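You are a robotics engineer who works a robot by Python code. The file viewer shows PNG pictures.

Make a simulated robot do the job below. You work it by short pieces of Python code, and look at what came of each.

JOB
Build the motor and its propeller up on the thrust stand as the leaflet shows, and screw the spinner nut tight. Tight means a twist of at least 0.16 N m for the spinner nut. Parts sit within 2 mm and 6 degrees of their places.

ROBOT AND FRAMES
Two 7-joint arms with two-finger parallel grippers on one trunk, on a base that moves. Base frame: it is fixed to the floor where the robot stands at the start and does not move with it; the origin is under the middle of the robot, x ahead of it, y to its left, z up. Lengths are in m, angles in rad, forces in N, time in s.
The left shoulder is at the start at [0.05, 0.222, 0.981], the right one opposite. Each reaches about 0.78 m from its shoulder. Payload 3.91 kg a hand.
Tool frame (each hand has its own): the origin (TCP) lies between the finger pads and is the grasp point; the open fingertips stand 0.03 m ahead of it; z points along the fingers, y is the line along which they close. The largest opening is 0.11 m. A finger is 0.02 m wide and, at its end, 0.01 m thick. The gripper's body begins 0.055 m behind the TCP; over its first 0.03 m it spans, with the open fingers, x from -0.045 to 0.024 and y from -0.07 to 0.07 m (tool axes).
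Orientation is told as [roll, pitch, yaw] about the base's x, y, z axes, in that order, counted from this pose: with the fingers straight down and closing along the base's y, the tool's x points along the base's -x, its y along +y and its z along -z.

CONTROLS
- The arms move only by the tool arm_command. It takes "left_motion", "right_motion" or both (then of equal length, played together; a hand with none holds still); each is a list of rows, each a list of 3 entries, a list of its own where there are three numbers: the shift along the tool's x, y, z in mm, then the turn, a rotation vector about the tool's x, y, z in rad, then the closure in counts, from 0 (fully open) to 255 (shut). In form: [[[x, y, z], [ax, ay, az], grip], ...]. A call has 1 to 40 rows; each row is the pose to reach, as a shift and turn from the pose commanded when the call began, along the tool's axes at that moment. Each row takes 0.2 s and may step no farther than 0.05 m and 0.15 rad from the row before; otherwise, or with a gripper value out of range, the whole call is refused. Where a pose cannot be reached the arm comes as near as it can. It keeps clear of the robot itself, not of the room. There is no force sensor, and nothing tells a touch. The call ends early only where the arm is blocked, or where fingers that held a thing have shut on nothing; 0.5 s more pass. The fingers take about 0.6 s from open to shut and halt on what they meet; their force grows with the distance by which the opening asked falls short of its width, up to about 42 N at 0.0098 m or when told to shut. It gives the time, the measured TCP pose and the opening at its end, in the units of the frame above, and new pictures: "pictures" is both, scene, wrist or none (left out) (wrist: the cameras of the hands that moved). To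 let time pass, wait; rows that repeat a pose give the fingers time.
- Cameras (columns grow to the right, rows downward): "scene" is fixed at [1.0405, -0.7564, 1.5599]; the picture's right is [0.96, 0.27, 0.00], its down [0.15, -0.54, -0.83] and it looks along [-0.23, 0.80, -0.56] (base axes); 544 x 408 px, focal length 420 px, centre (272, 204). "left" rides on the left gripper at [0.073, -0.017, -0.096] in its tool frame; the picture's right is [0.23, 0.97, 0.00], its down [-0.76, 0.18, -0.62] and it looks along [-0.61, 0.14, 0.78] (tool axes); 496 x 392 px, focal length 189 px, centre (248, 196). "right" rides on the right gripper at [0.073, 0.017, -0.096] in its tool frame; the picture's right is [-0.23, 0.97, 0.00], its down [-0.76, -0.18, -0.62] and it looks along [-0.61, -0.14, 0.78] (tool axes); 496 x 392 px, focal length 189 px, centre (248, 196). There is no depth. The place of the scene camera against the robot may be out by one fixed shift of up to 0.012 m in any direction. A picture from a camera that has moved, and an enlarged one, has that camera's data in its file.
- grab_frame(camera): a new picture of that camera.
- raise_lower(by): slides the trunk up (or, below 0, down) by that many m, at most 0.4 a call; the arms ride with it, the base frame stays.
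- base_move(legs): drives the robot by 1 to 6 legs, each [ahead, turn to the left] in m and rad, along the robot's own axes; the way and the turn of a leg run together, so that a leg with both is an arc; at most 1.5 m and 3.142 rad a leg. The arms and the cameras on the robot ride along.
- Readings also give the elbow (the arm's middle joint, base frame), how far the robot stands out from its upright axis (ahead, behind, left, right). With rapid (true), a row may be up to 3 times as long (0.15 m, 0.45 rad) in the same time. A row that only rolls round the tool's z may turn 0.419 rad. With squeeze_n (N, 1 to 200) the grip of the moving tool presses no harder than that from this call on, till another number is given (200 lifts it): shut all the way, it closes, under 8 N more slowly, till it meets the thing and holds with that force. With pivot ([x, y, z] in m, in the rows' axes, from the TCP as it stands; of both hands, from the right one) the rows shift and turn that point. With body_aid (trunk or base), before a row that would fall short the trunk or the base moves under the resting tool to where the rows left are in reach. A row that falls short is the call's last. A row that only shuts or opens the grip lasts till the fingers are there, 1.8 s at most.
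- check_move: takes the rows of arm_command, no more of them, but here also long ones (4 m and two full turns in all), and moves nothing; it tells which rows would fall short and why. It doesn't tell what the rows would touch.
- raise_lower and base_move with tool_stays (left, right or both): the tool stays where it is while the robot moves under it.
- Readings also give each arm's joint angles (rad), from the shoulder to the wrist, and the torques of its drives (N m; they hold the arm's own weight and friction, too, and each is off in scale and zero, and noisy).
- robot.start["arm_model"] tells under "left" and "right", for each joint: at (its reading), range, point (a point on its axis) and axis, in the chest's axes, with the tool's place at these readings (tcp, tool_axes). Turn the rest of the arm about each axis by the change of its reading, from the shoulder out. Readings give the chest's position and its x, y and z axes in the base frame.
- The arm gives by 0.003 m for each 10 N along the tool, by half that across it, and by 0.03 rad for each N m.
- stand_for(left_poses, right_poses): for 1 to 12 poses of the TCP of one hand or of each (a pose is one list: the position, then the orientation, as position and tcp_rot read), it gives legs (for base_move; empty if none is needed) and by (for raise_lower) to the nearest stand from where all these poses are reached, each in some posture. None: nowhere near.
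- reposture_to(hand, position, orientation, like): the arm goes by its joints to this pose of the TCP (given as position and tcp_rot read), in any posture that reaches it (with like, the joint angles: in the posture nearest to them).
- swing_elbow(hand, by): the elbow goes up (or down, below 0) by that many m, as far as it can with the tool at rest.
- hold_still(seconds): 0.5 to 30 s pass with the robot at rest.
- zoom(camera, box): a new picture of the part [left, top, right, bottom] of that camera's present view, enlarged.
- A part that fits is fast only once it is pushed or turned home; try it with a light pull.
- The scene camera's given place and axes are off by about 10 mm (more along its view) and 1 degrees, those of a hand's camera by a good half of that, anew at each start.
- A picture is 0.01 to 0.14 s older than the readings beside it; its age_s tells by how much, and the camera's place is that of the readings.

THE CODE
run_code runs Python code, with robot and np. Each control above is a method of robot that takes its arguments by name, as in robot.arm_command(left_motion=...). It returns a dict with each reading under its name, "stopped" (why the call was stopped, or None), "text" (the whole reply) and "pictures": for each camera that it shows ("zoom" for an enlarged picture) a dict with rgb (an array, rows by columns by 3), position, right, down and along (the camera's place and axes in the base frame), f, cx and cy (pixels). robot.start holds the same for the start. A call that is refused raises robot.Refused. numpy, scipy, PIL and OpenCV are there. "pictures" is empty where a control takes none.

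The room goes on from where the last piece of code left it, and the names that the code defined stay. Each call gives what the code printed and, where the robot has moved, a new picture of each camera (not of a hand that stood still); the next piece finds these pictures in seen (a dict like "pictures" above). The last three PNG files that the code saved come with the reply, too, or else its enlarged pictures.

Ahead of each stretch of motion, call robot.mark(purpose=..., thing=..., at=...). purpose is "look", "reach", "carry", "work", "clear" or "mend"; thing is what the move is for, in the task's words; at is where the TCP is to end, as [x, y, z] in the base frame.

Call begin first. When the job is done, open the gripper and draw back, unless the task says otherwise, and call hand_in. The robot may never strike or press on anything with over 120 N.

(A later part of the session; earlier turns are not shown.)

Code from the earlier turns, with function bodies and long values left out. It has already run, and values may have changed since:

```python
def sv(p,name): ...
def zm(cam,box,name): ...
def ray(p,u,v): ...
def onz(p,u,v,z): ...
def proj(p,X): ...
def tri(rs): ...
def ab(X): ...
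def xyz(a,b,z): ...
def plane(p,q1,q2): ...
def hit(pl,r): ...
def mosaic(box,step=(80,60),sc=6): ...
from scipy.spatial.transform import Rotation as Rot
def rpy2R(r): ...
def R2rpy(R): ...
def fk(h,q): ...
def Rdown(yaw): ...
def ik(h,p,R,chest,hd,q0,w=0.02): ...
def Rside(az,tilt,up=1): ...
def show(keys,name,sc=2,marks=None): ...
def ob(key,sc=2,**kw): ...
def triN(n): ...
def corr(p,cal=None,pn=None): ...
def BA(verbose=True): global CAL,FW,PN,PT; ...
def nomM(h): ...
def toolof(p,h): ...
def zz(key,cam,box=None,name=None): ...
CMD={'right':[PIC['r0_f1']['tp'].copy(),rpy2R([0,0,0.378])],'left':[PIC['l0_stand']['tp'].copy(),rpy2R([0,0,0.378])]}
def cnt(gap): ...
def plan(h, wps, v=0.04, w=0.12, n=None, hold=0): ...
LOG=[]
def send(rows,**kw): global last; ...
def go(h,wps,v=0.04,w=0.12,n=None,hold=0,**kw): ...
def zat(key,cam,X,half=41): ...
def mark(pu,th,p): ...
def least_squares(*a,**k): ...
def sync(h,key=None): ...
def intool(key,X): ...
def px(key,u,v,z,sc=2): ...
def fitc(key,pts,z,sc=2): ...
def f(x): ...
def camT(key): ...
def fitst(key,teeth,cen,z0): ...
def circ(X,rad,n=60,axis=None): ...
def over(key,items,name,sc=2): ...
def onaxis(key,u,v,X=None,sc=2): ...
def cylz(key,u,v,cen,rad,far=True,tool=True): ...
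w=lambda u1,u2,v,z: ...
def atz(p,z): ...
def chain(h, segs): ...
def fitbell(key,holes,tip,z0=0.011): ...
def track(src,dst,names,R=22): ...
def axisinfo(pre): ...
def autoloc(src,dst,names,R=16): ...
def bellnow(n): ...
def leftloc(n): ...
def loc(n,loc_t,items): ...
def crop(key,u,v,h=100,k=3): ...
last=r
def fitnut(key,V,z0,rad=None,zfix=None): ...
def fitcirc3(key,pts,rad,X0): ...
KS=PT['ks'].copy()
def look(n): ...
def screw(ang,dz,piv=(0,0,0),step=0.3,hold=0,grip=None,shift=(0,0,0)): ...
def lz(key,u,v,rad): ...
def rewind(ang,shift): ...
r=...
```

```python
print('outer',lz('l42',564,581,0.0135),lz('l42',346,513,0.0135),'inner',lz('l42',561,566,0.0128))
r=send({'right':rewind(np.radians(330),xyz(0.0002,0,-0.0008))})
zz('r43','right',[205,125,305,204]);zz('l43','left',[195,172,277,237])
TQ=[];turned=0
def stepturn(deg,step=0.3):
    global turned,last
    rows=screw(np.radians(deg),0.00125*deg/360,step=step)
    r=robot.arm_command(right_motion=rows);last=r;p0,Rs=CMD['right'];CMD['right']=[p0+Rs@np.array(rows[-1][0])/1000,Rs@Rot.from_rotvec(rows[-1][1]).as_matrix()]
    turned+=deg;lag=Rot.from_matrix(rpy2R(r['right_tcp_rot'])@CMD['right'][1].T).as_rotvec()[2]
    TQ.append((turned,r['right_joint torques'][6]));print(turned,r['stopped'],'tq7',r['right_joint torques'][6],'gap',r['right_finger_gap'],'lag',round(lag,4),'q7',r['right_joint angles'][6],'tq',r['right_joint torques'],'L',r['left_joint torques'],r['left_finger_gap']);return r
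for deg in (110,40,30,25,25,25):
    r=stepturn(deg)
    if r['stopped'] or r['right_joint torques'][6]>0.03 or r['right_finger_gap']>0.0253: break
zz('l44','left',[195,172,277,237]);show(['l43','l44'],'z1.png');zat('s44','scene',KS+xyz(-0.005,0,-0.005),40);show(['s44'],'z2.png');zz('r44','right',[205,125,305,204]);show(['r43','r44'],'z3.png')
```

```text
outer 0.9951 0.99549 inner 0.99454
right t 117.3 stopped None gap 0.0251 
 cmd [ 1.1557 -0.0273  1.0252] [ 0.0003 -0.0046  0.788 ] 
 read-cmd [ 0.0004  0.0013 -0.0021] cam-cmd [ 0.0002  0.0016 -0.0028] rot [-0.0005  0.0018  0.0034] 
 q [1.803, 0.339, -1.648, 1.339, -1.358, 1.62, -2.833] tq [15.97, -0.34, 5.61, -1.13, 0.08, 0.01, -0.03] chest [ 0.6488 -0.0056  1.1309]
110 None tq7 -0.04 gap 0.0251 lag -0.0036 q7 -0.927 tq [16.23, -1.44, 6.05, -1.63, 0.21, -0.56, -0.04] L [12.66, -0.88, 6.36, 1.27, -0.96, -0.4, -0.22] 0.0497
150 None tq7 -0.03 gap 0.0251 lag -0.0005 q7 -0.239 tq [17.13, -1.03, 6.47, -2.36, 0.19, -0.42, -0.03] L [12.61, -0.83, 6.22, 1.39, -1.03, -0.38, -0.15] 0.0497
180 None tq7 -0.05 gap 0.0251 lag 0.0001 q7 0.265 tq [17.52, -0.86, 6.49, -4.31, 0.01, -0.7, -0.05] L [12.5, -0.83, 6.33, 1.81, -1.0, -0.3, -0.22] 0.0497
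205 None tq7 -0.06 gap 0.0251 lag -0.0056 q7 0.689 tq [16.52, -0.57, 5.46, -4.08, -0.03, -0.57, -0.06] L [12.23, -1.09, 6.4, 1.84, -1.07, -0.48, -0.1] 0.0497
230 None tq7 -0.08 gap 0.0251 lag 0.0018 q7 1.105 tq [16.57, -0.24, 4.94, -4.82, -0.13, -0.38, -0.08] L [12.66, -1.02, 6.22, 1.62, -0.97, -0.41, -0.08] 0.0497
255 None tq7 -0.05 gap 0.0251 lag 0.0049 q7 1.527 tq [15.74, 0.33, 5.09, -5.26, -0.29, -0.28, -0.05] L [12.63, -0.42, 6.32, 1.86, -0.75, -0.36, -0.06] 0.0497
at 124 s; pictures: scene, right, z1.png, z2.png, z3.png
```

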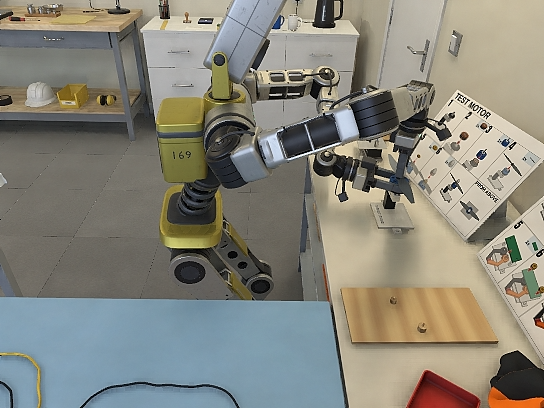

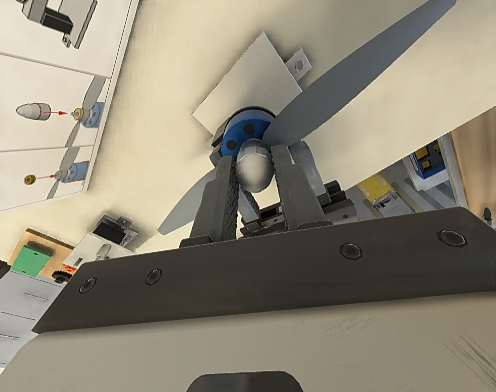

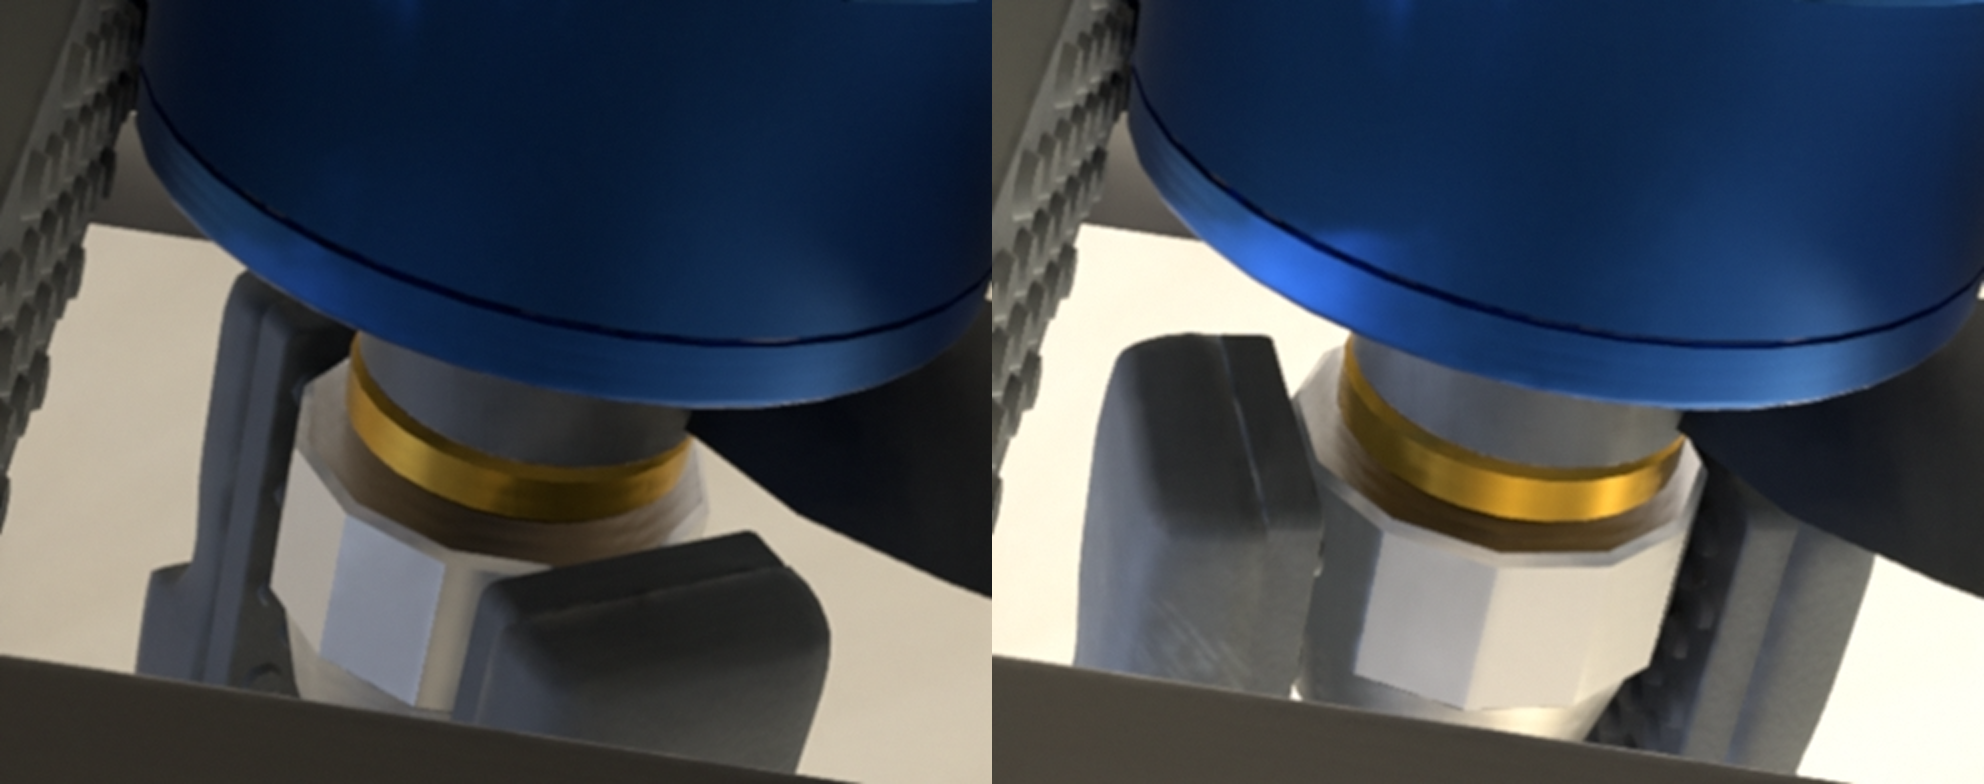

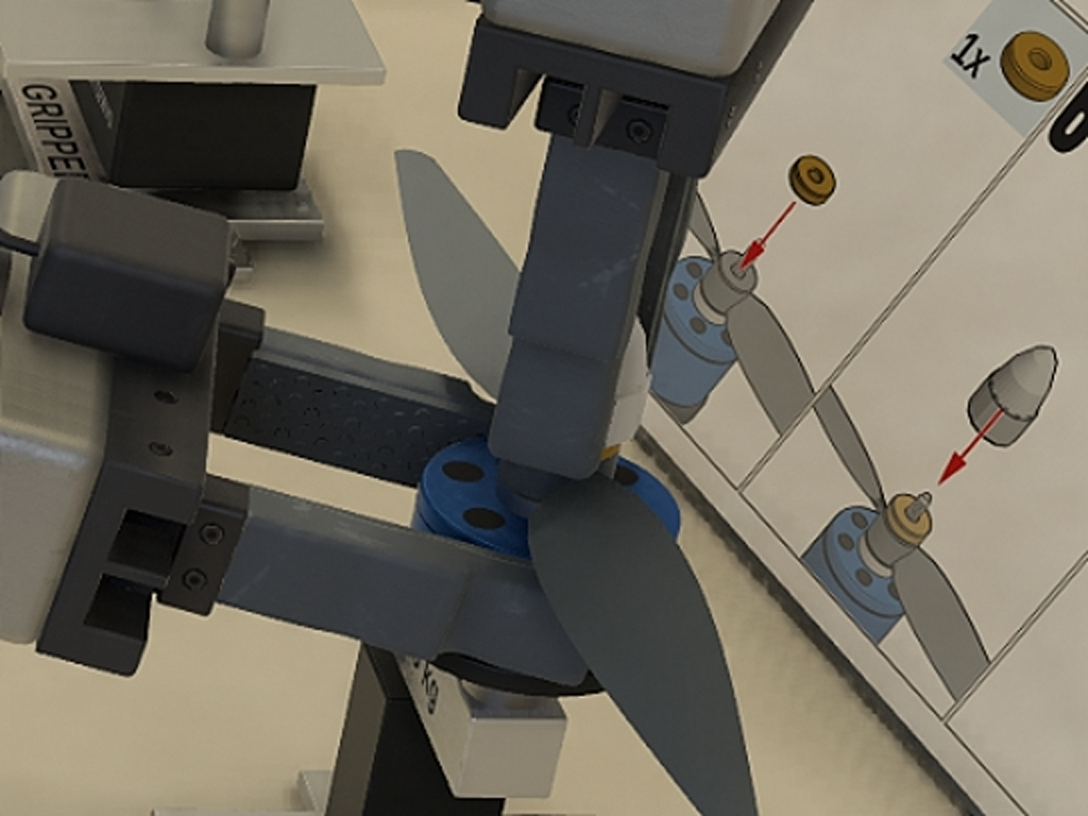

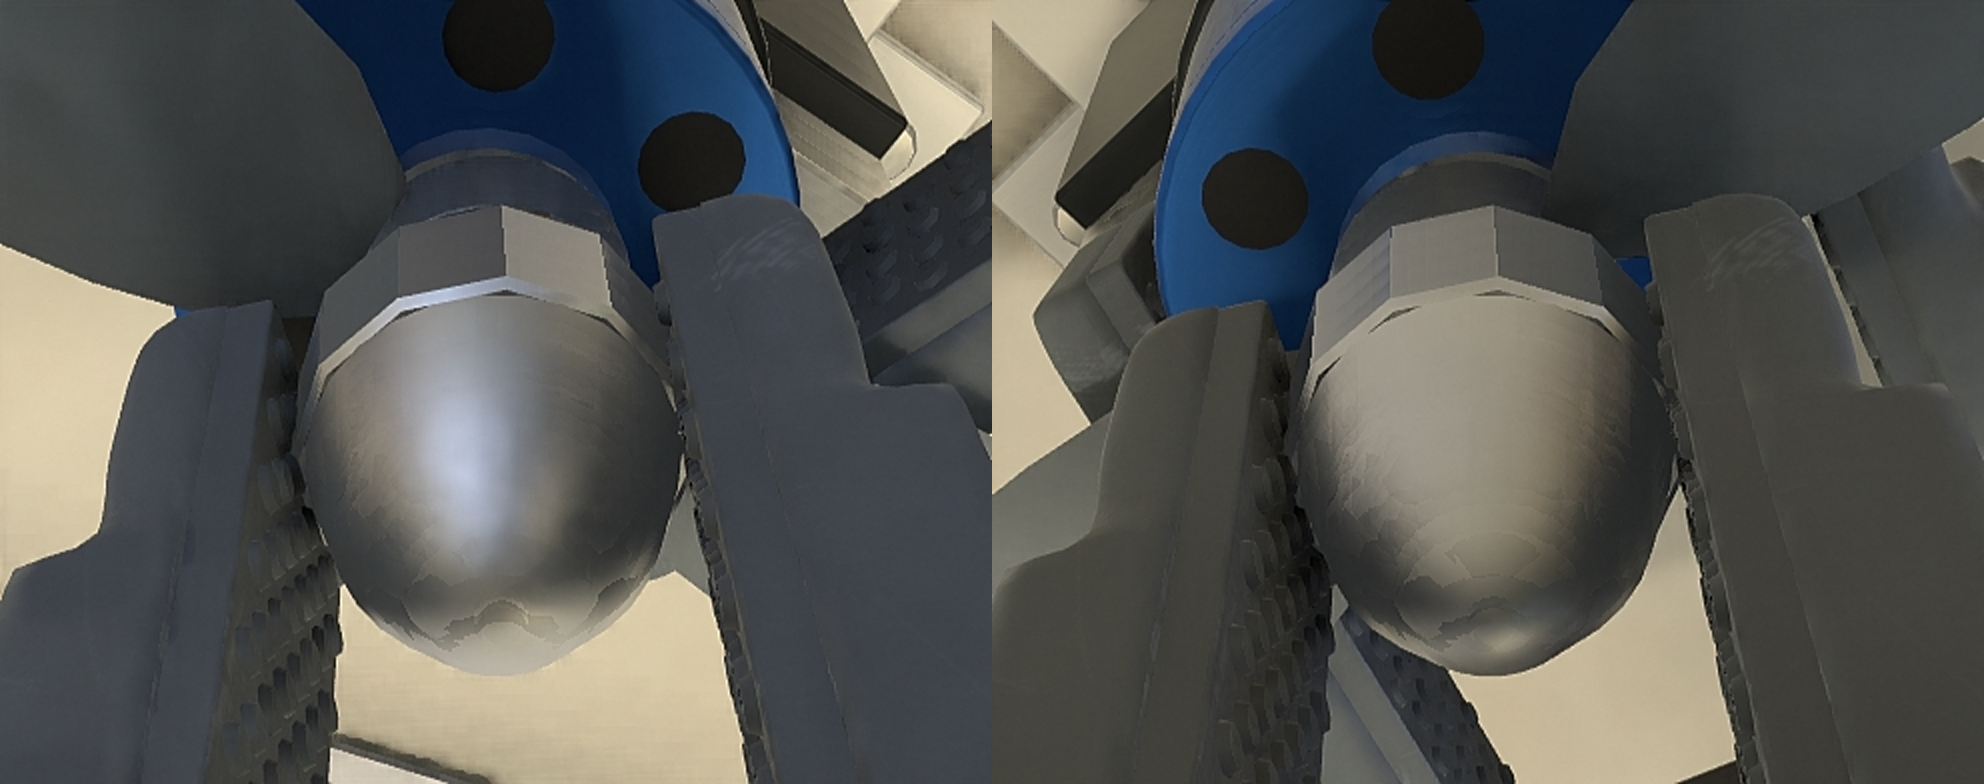

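```python
print('inner',lz('l44',508,551,0.0128),lz('l44',616,551,0.0128))
for deg in (30,25,25):
    r=stepturn(deg)
    if r['stopped'] or r['right_joint torques'][6]>0.03 or r['right_finger_gap']>0.0253: break
def look2(n):
    zz(f'l{n}','left',[195,172,277,237]);zz(f'r{n}','right',[205,125,305,204]);show([f'l{n}',f'r{n}'],'z1.png');zat(f's{n}','scene',KS+xyz(-0.005,0,-0.005),45);show([f's{n}'],'z2.png')
look2(45)
```

```text
inner 0.99383 0.99373
285 None tq7 -0.05 gap 0.0251 lag -0.0015 q7 2.021 tq [15.68, 0.31, 4.65, -5.91, -0.25, -0.25, -0.05] L [12.59, -0.35, 6.29, 1.6, -0.73, -0.46, -0.09] 0.0497
310 None tq7 -0.06 gap 0.0251 lag 0.0029 q7 2.426 tq [15.7, 0.37, 4.0, -6.18, -0.24, -0.22, -0.06] L [12.72, -0.3, 6.28, 1.75, -0.75, -0.47, -0.06] 0.0497
335 None tq7 -0.06 gap 0.0251 lag 0.0012 q7 2.84 tq [14.27, 0.34, 3.16, -4.08, 0.0, -0.05, -0.06] L [12.85, -0.79, 6.22, 1.54, -0.71, -0.5, -0.07] 0.0497
at 127 s; pictures: scene, right, z1.png, z2.png
```

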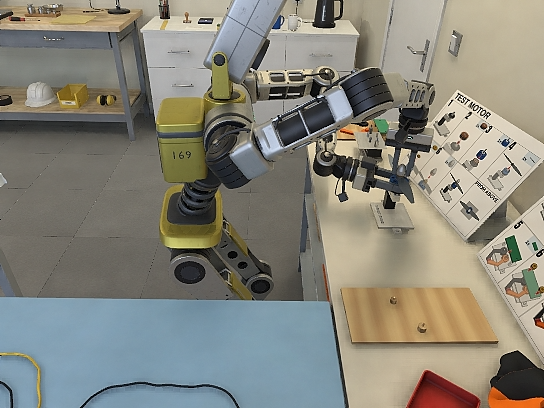

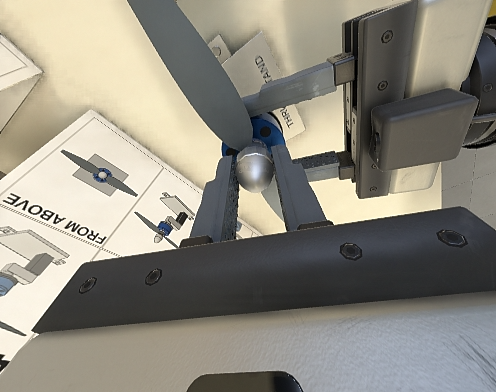

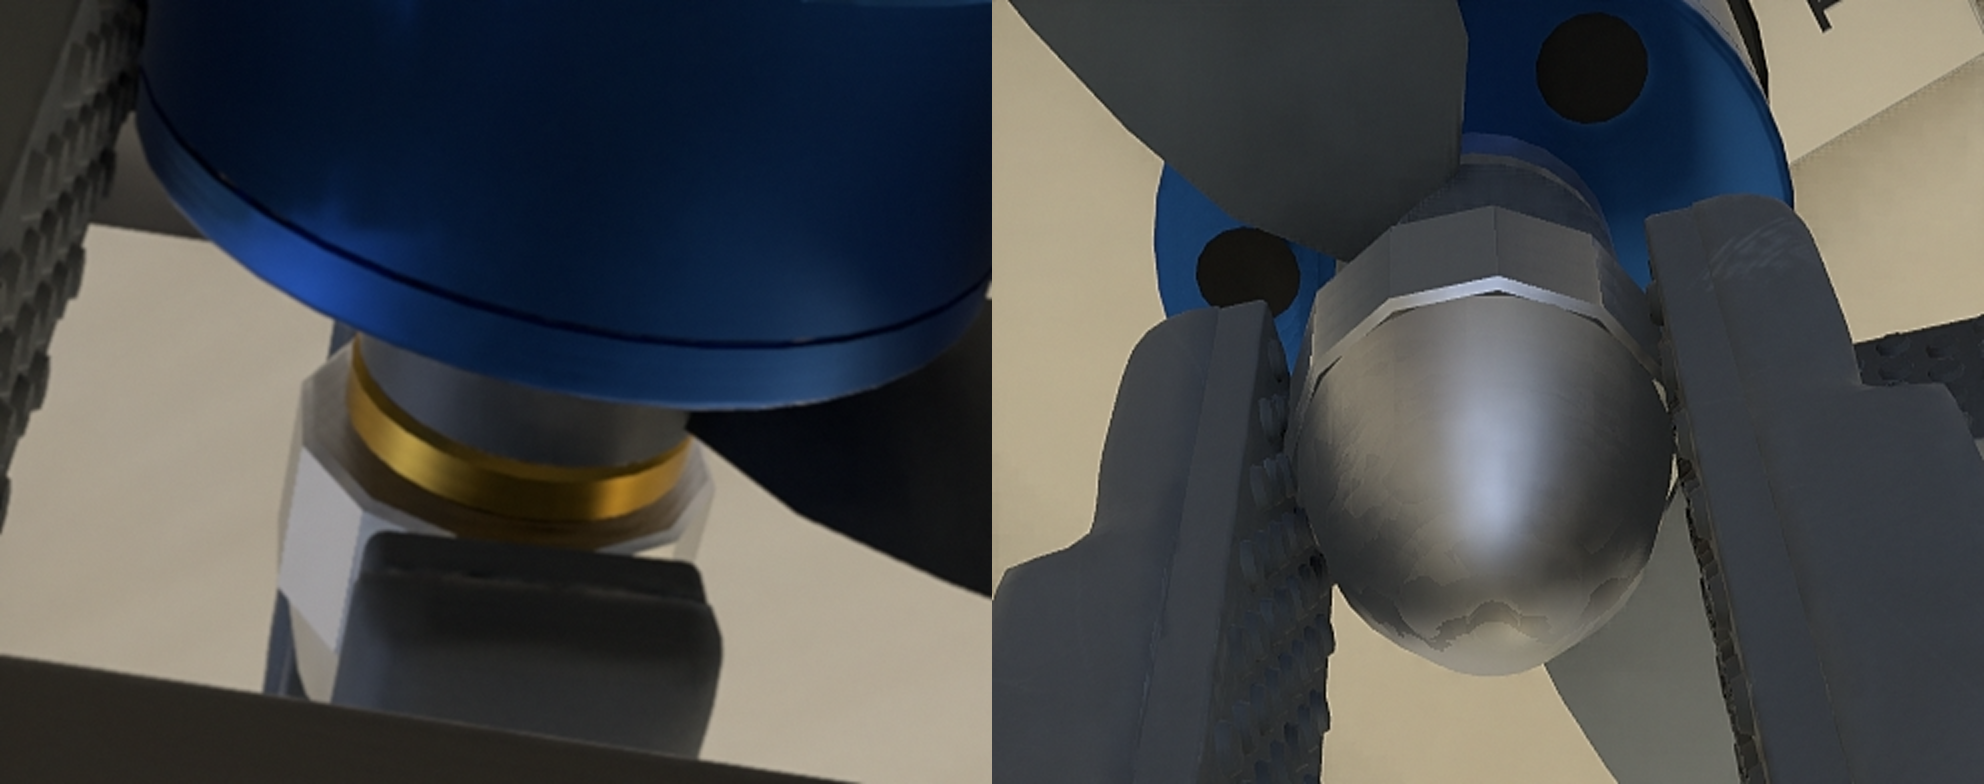

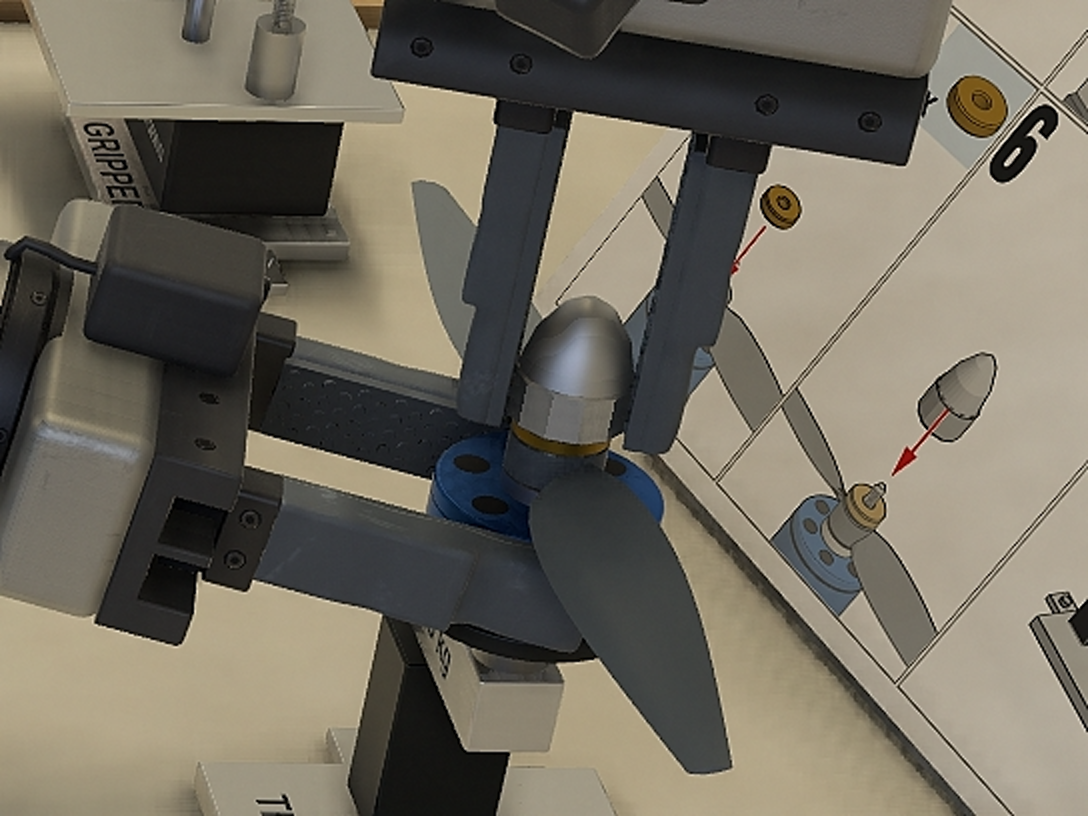

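```python
r=send({'right':rewind(np.radians(270),xyz(0,0,0.0004))})
turned=0
for deg in (25,25,25,25):
    r=stepturn(deg)
    if r['stopped'] or r['right_joint torques'][6]>0.02 or r['right_finger_gap']>0.0253: break
look2(46)
```

```text
right t 131.2 stopped None gap 0.0251 
 cmd [ 1.1557 -0.0272  1.0244] [ 0.0043 -0.0016 -0.3465] 
 read-cmd [ 0.0014  0.0017 -0.0017] cam-cmd [ 0.0009  0.0018 -0.0017] rot [-0.0049  0.0012  0.0027] 
 q [1.843, 0.333, -1.716, 1.339, -1.311, 1.578, -1.707] tq [16.34, -1.19, 5.84, -2.28, 0.12, -0.23, -0.05] chest [ 0.6472 -0.0054  1.1319]
25 None tq7 -0.08 gap 0.0251 lag -0.0007 q7 -1.269 tq [16.83, -1.41, 6.51, -2.11, 0.26, -0.66, -0.08] L [12.31, -0.71, 6.55, 1.32, -1.04, -0.35, -0.1] 0.0497
50 None tq7 -0.05 gap 0.0251 lag -0.0014 q7 -0.845 tq [16.53, -1.52, 6.54, -2.76, 0.24, -0.61, -0.05] L [12.29, -0.74, 6.64, 1.36, -1.14, -0.32, -0.08] 0.0497
75 None tq7 -0.05 gap 0.0251 lag -0.001 q7 -0.421 tq [15.69, -0.66, 5.01, -3.38, -0.17, -0.5, -0.05] L [12.85, -1.16, 6.43, 1.58, -1.11, -0.51, -0.07] 0.0497
100 None tq7 0.01 gap 0.0251 lag -0.0017 q7 0.012 tq [15.97, -0.33, 5.72, -3.97, -0.2, -0.32, 0.01] L [12.91, -0.57, 6.58, 1.56, -0.87, -0.43, -0.11] 0.0497
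at 135 s; pictures: scene, right, z1.png, z2.png
```

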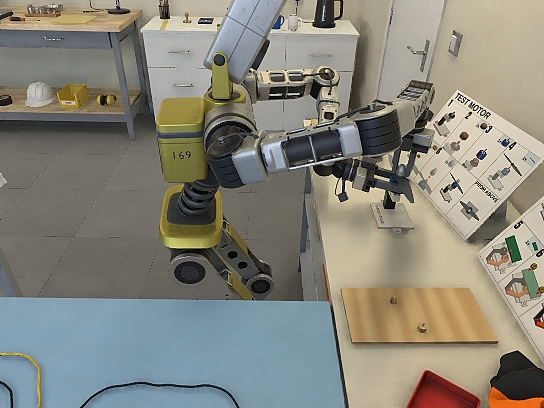

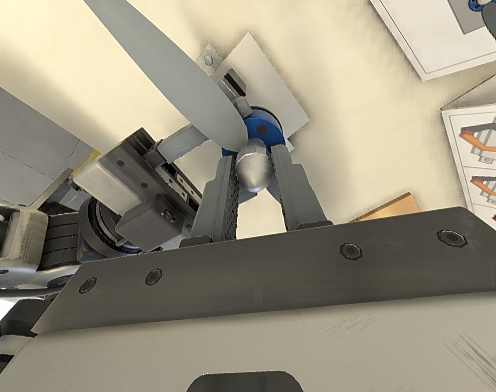

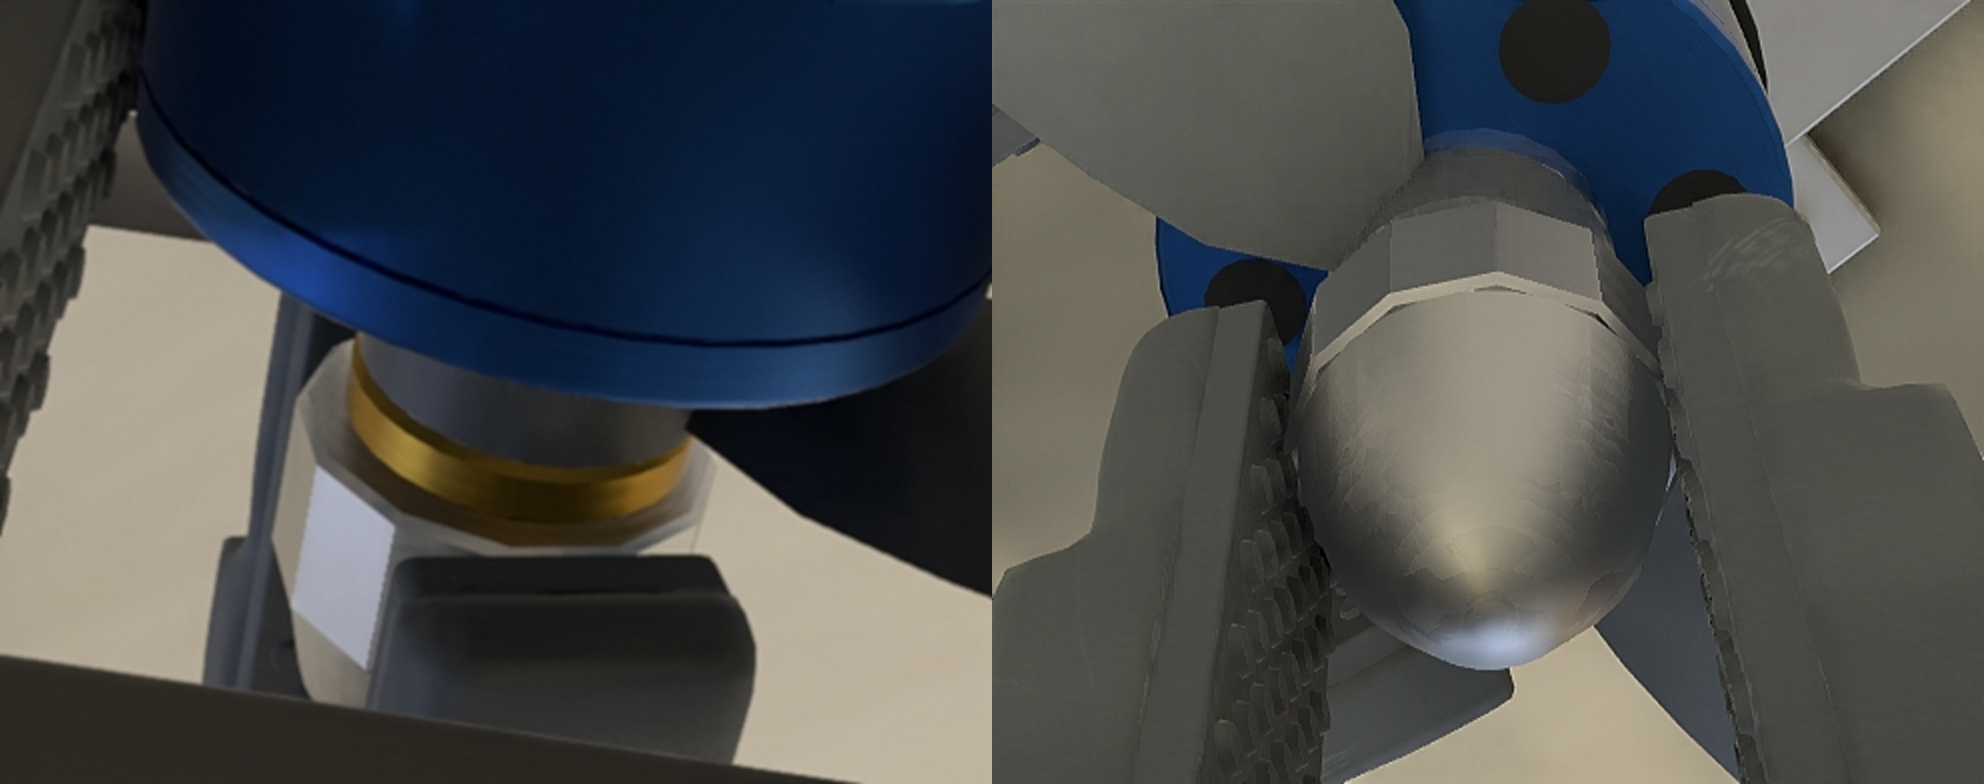

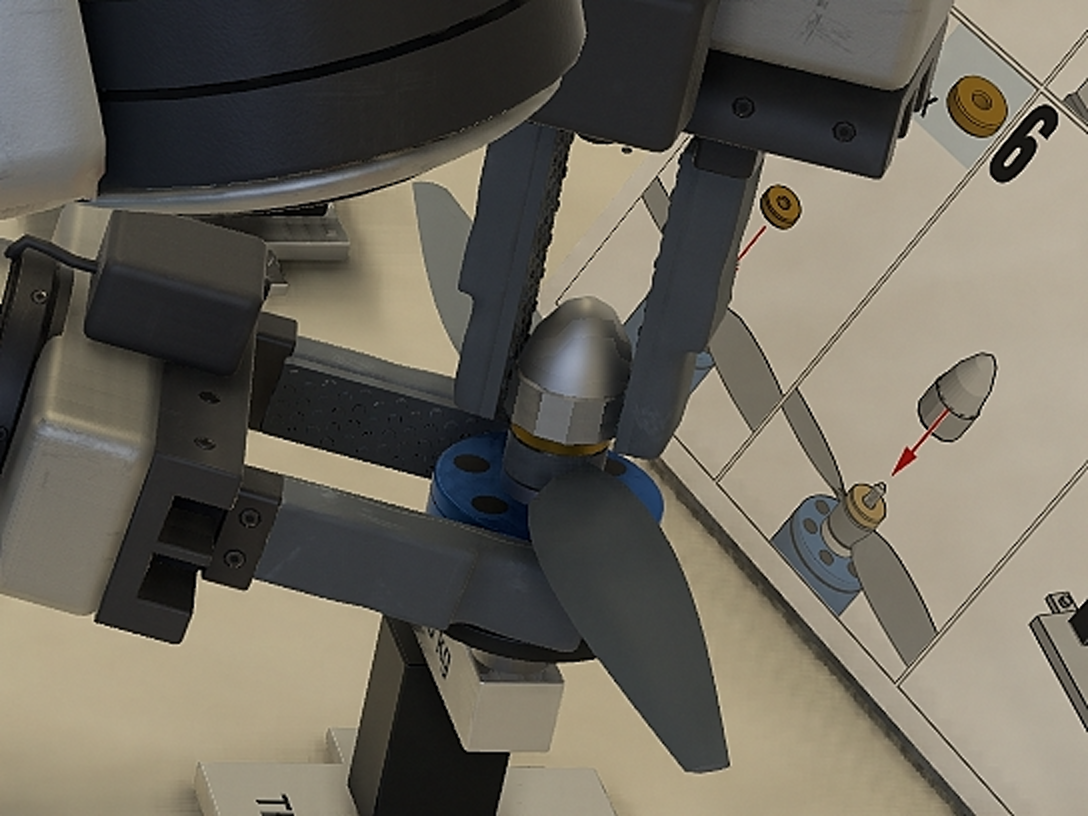

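```python
for i in range(5):
    r=stepturn(12)
    if r['stopped'] or r['right_joint torques'][6]>0.14 or r['right_finger_gap']>0.0255: break
look2(47)
```

```text
112 None tq7 0.11 gap 0.0251 lag 0.0127 q7 0.197 tq [16.04, -0.13, 5.73, -4.51, -0.23, -0.34, 0.11] L [12.84, -0.54, 6.53, 1.75, -0.76, -0.52, -0.11] 0.0497
124 None tq7 0.16 gap 0.0251 lag 0.0092 q7 0.408 tq [16.41, 0.1, 4.95, -4.27, -0.32, -0.53, 0.16] L [12.3, -1.06, 6.38, 1.5, -1.0, -0.6, 0.03] 0.0496
at 137 s; pictures: scene, right, z1.png, z2.png
```

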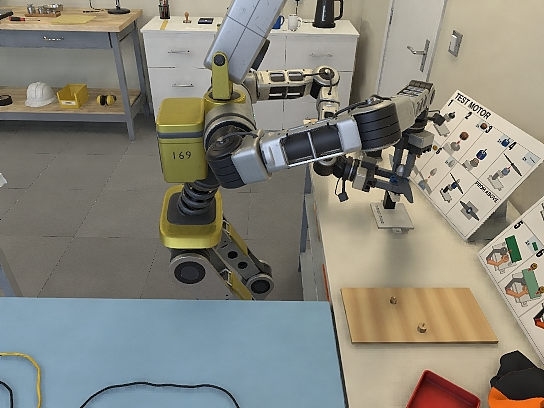

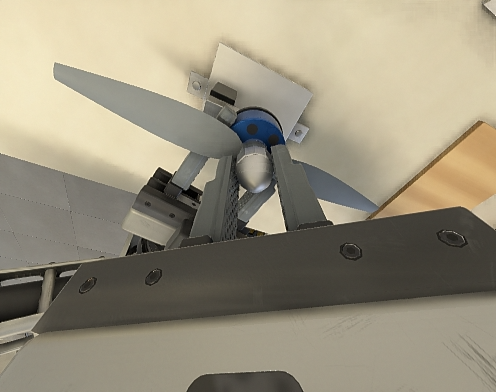

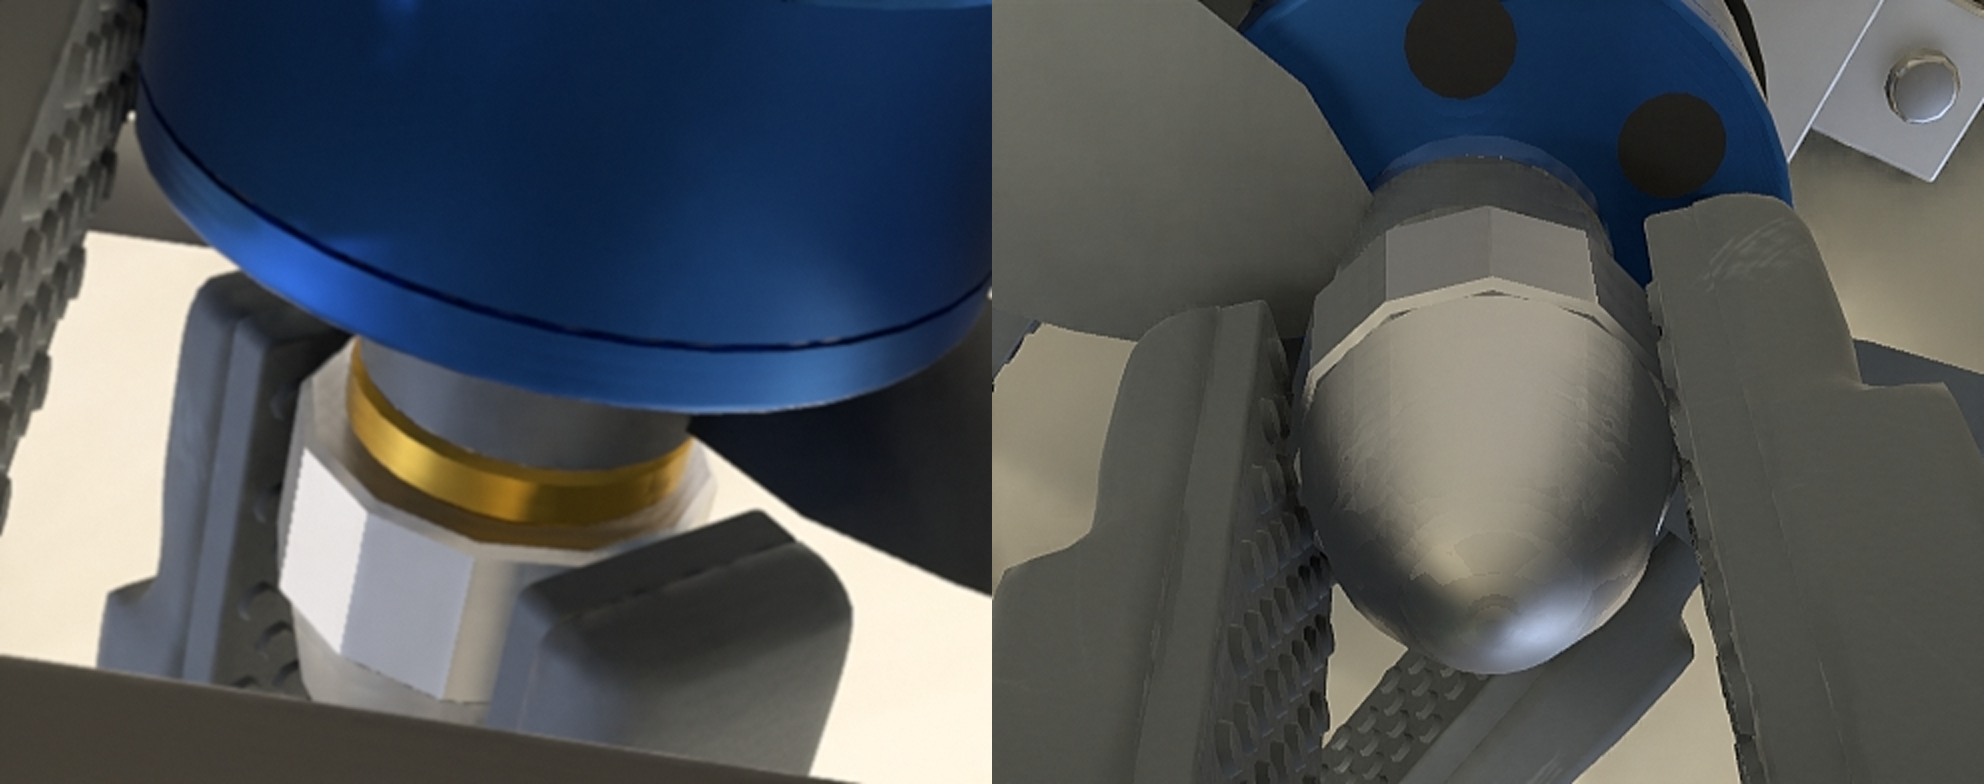

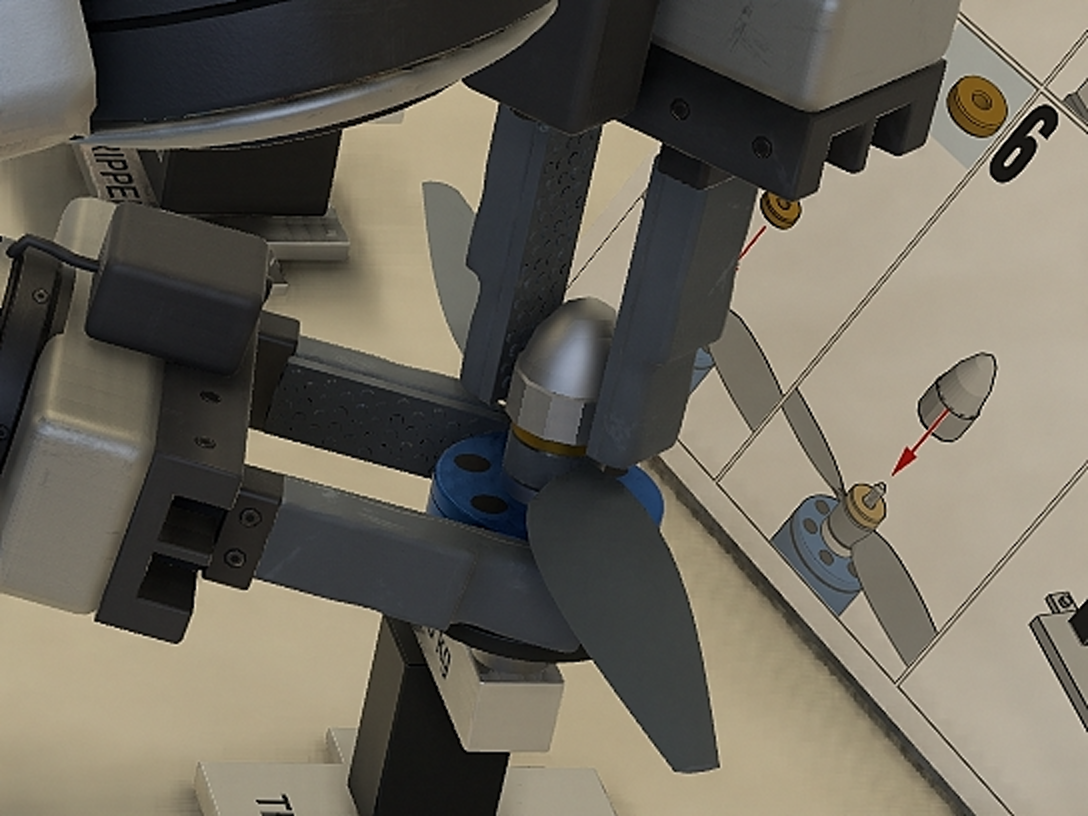

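```python
free7=[L[7]['right_joint torques'][6] for L in LOG if L[0]=='right' and L[1]<90];print('free',np.mean(free7),np.std(free7))
r=stepturn(6)
tq=[r['right_joint torques'][6]]
for i in range(2):
    r=robot.hold_still(seconds=0.5);last=r;tq.append(r['right_joint torques'][6])
print(tq,np.mean(tq)-np.mean(free7))
look2(48);zz('l48_b','left',[170,110,330,237]);show(['l48_b'],'z3.png')
```

```text
free -0.08175 0.02245968610644414
130 None tq7 0.23 gap 0.0257 lag 0.0169 q7 0.499 tq [16.03, -0.09, 5.07, -3.88, 0.1, -0.07, 0.23] L [12.47, -0.81, 6.31, 0.85, -0.58, -0.95, -0.01] 0.0496
[0.23, 0.24, 0.24] 0.3184166666666667
at 138 s; pictures: scene, right, z1.png, z2.png, z3.png
```

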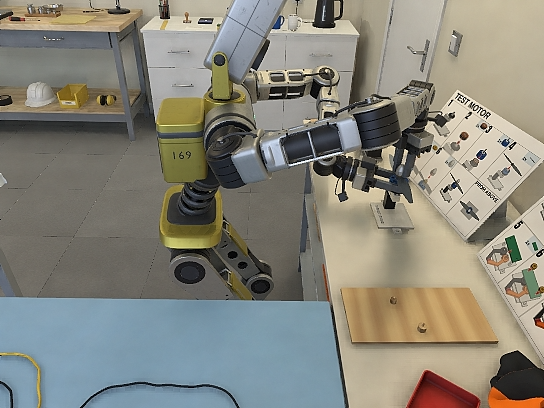

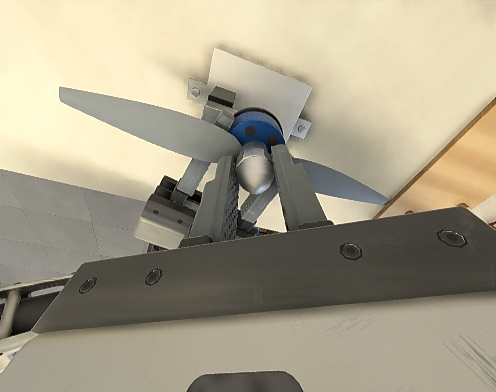

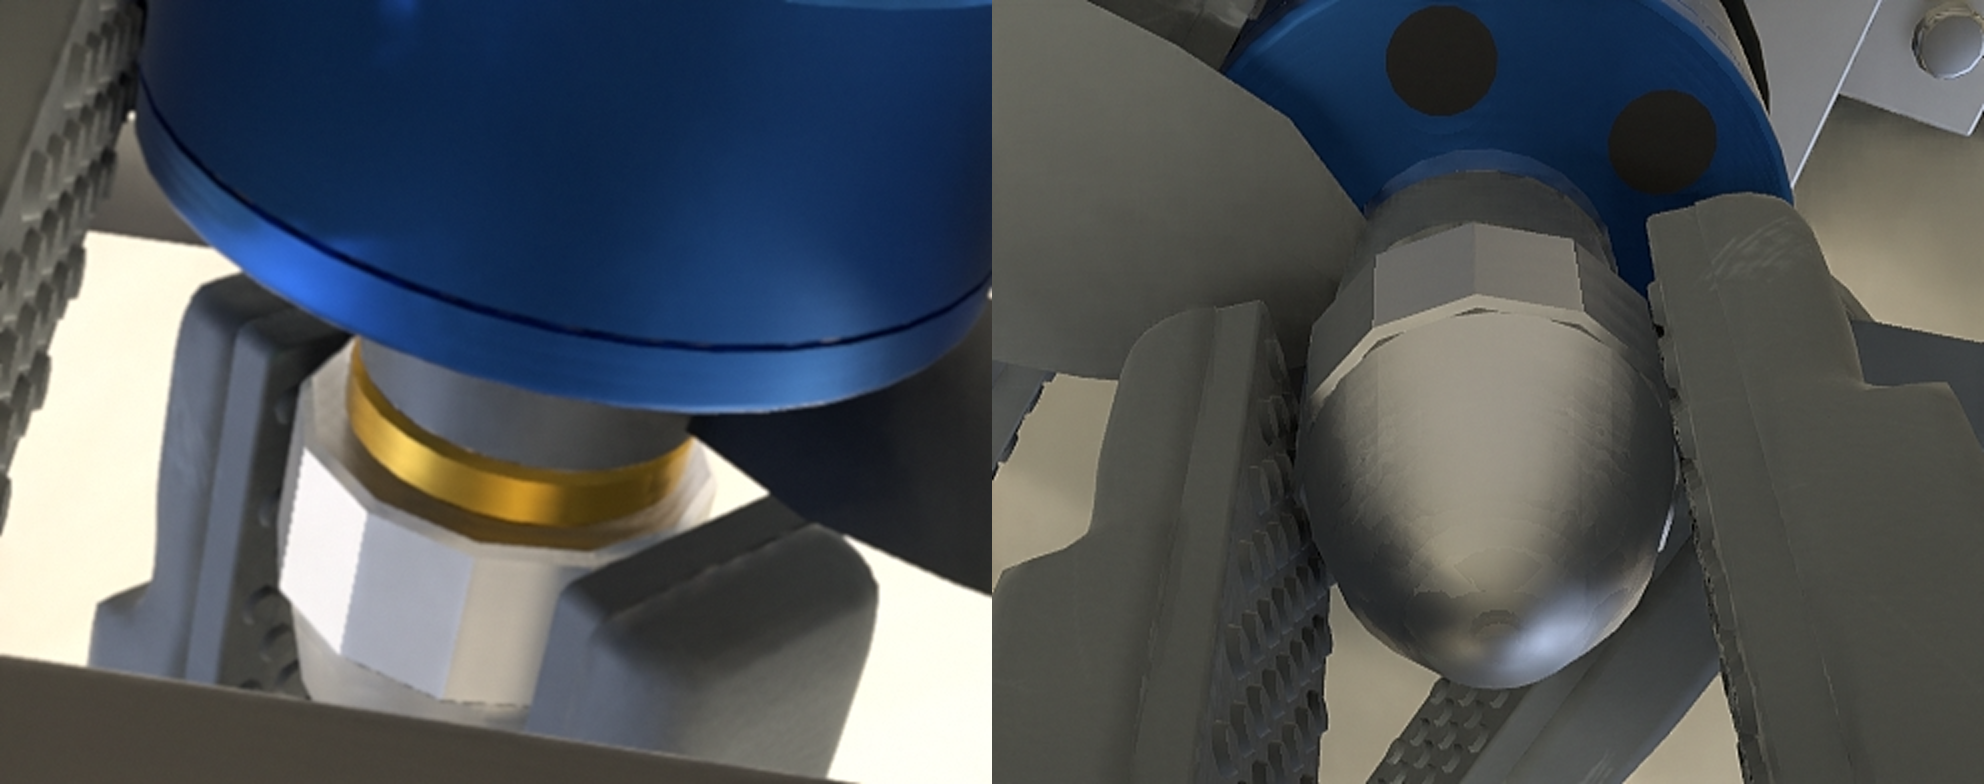

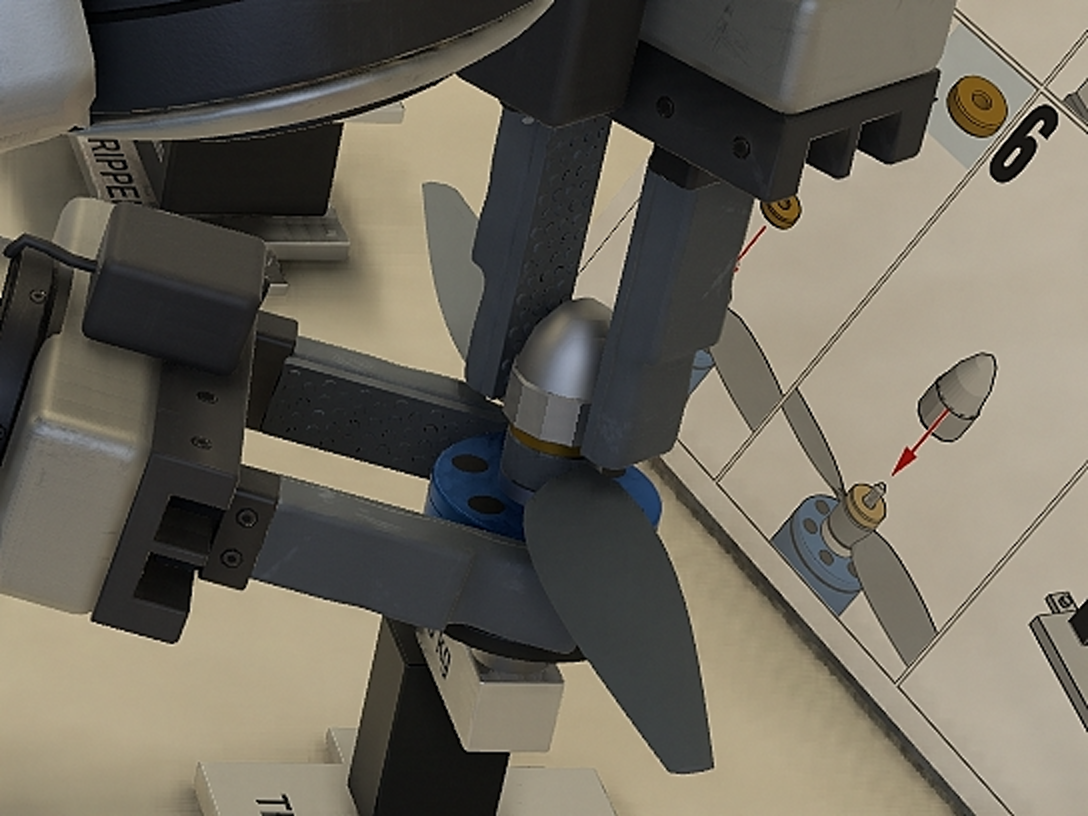

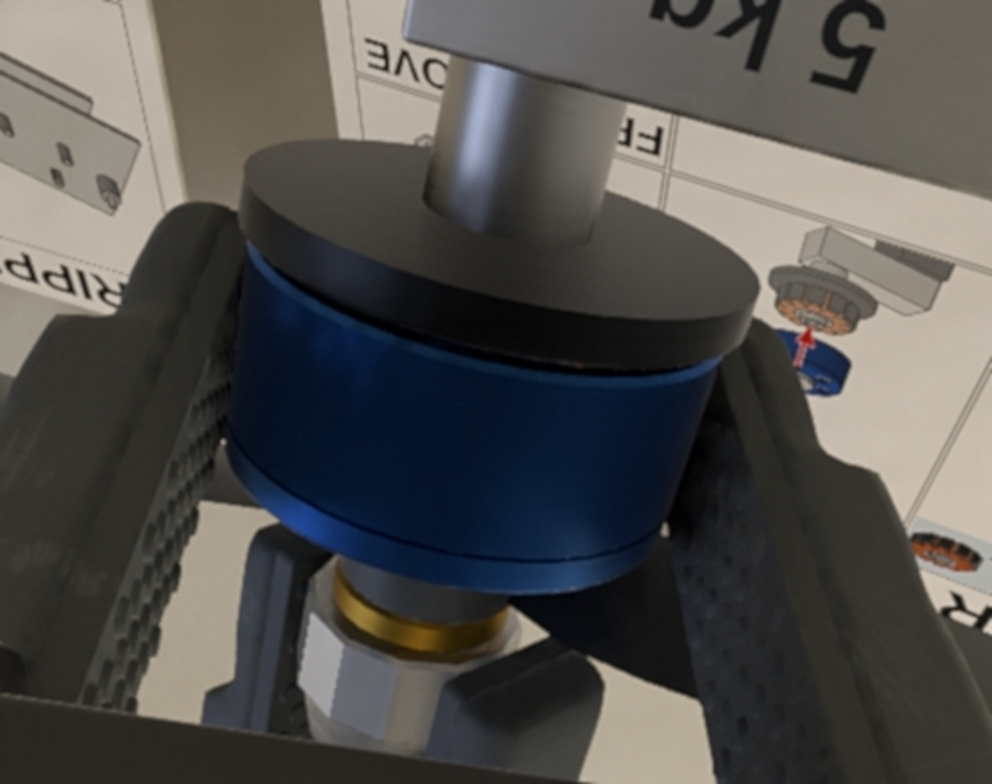

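```python
p0=CMD['right'][0];pe=xyz(1.09,-0.2,1.15)
mark('clear','spinner nut',pe)
r=send({'right':chain('right',[cnt(0.045),([(atz(p0,1.075),None,cnt(0.055)),(pe,Rdown(-1.6),0)],dict(v=0.03,w=0.12))])})
zz('l49_b','left',[170,110,330,237]);zat('r49','right',KS,110);zat('s49','scene',KS+xyz(-0.005,0,-0.005),45)
for i,k in enumerate(['l49_b','r49','s49']): show([k],f'z{i+1}.png')
```

```text
right t 142.3 stopped None gap 0.1086 
 cmd [ 1.09 -0.2   1.15] [ 0.   0.  -1.6] 
 read-cmd [ 0.0019  0.0031 -0.0014] cam-cmd [ 0.0018  0.0026 -0.0025] rot [0.0007 0.0004 0.0053] 
 q [2.182, 0.838, -1.707, 1.656, -1.131, 1.852, -0.588] tq [11.64, -3.02, 5.12, -2.95, 0.06, 0.03, -0.06] chest [ 0.6484 -0.0057  1.131 ]
at 142 s; pictures: scene, right, z1.png, z2.png, z3.png
```

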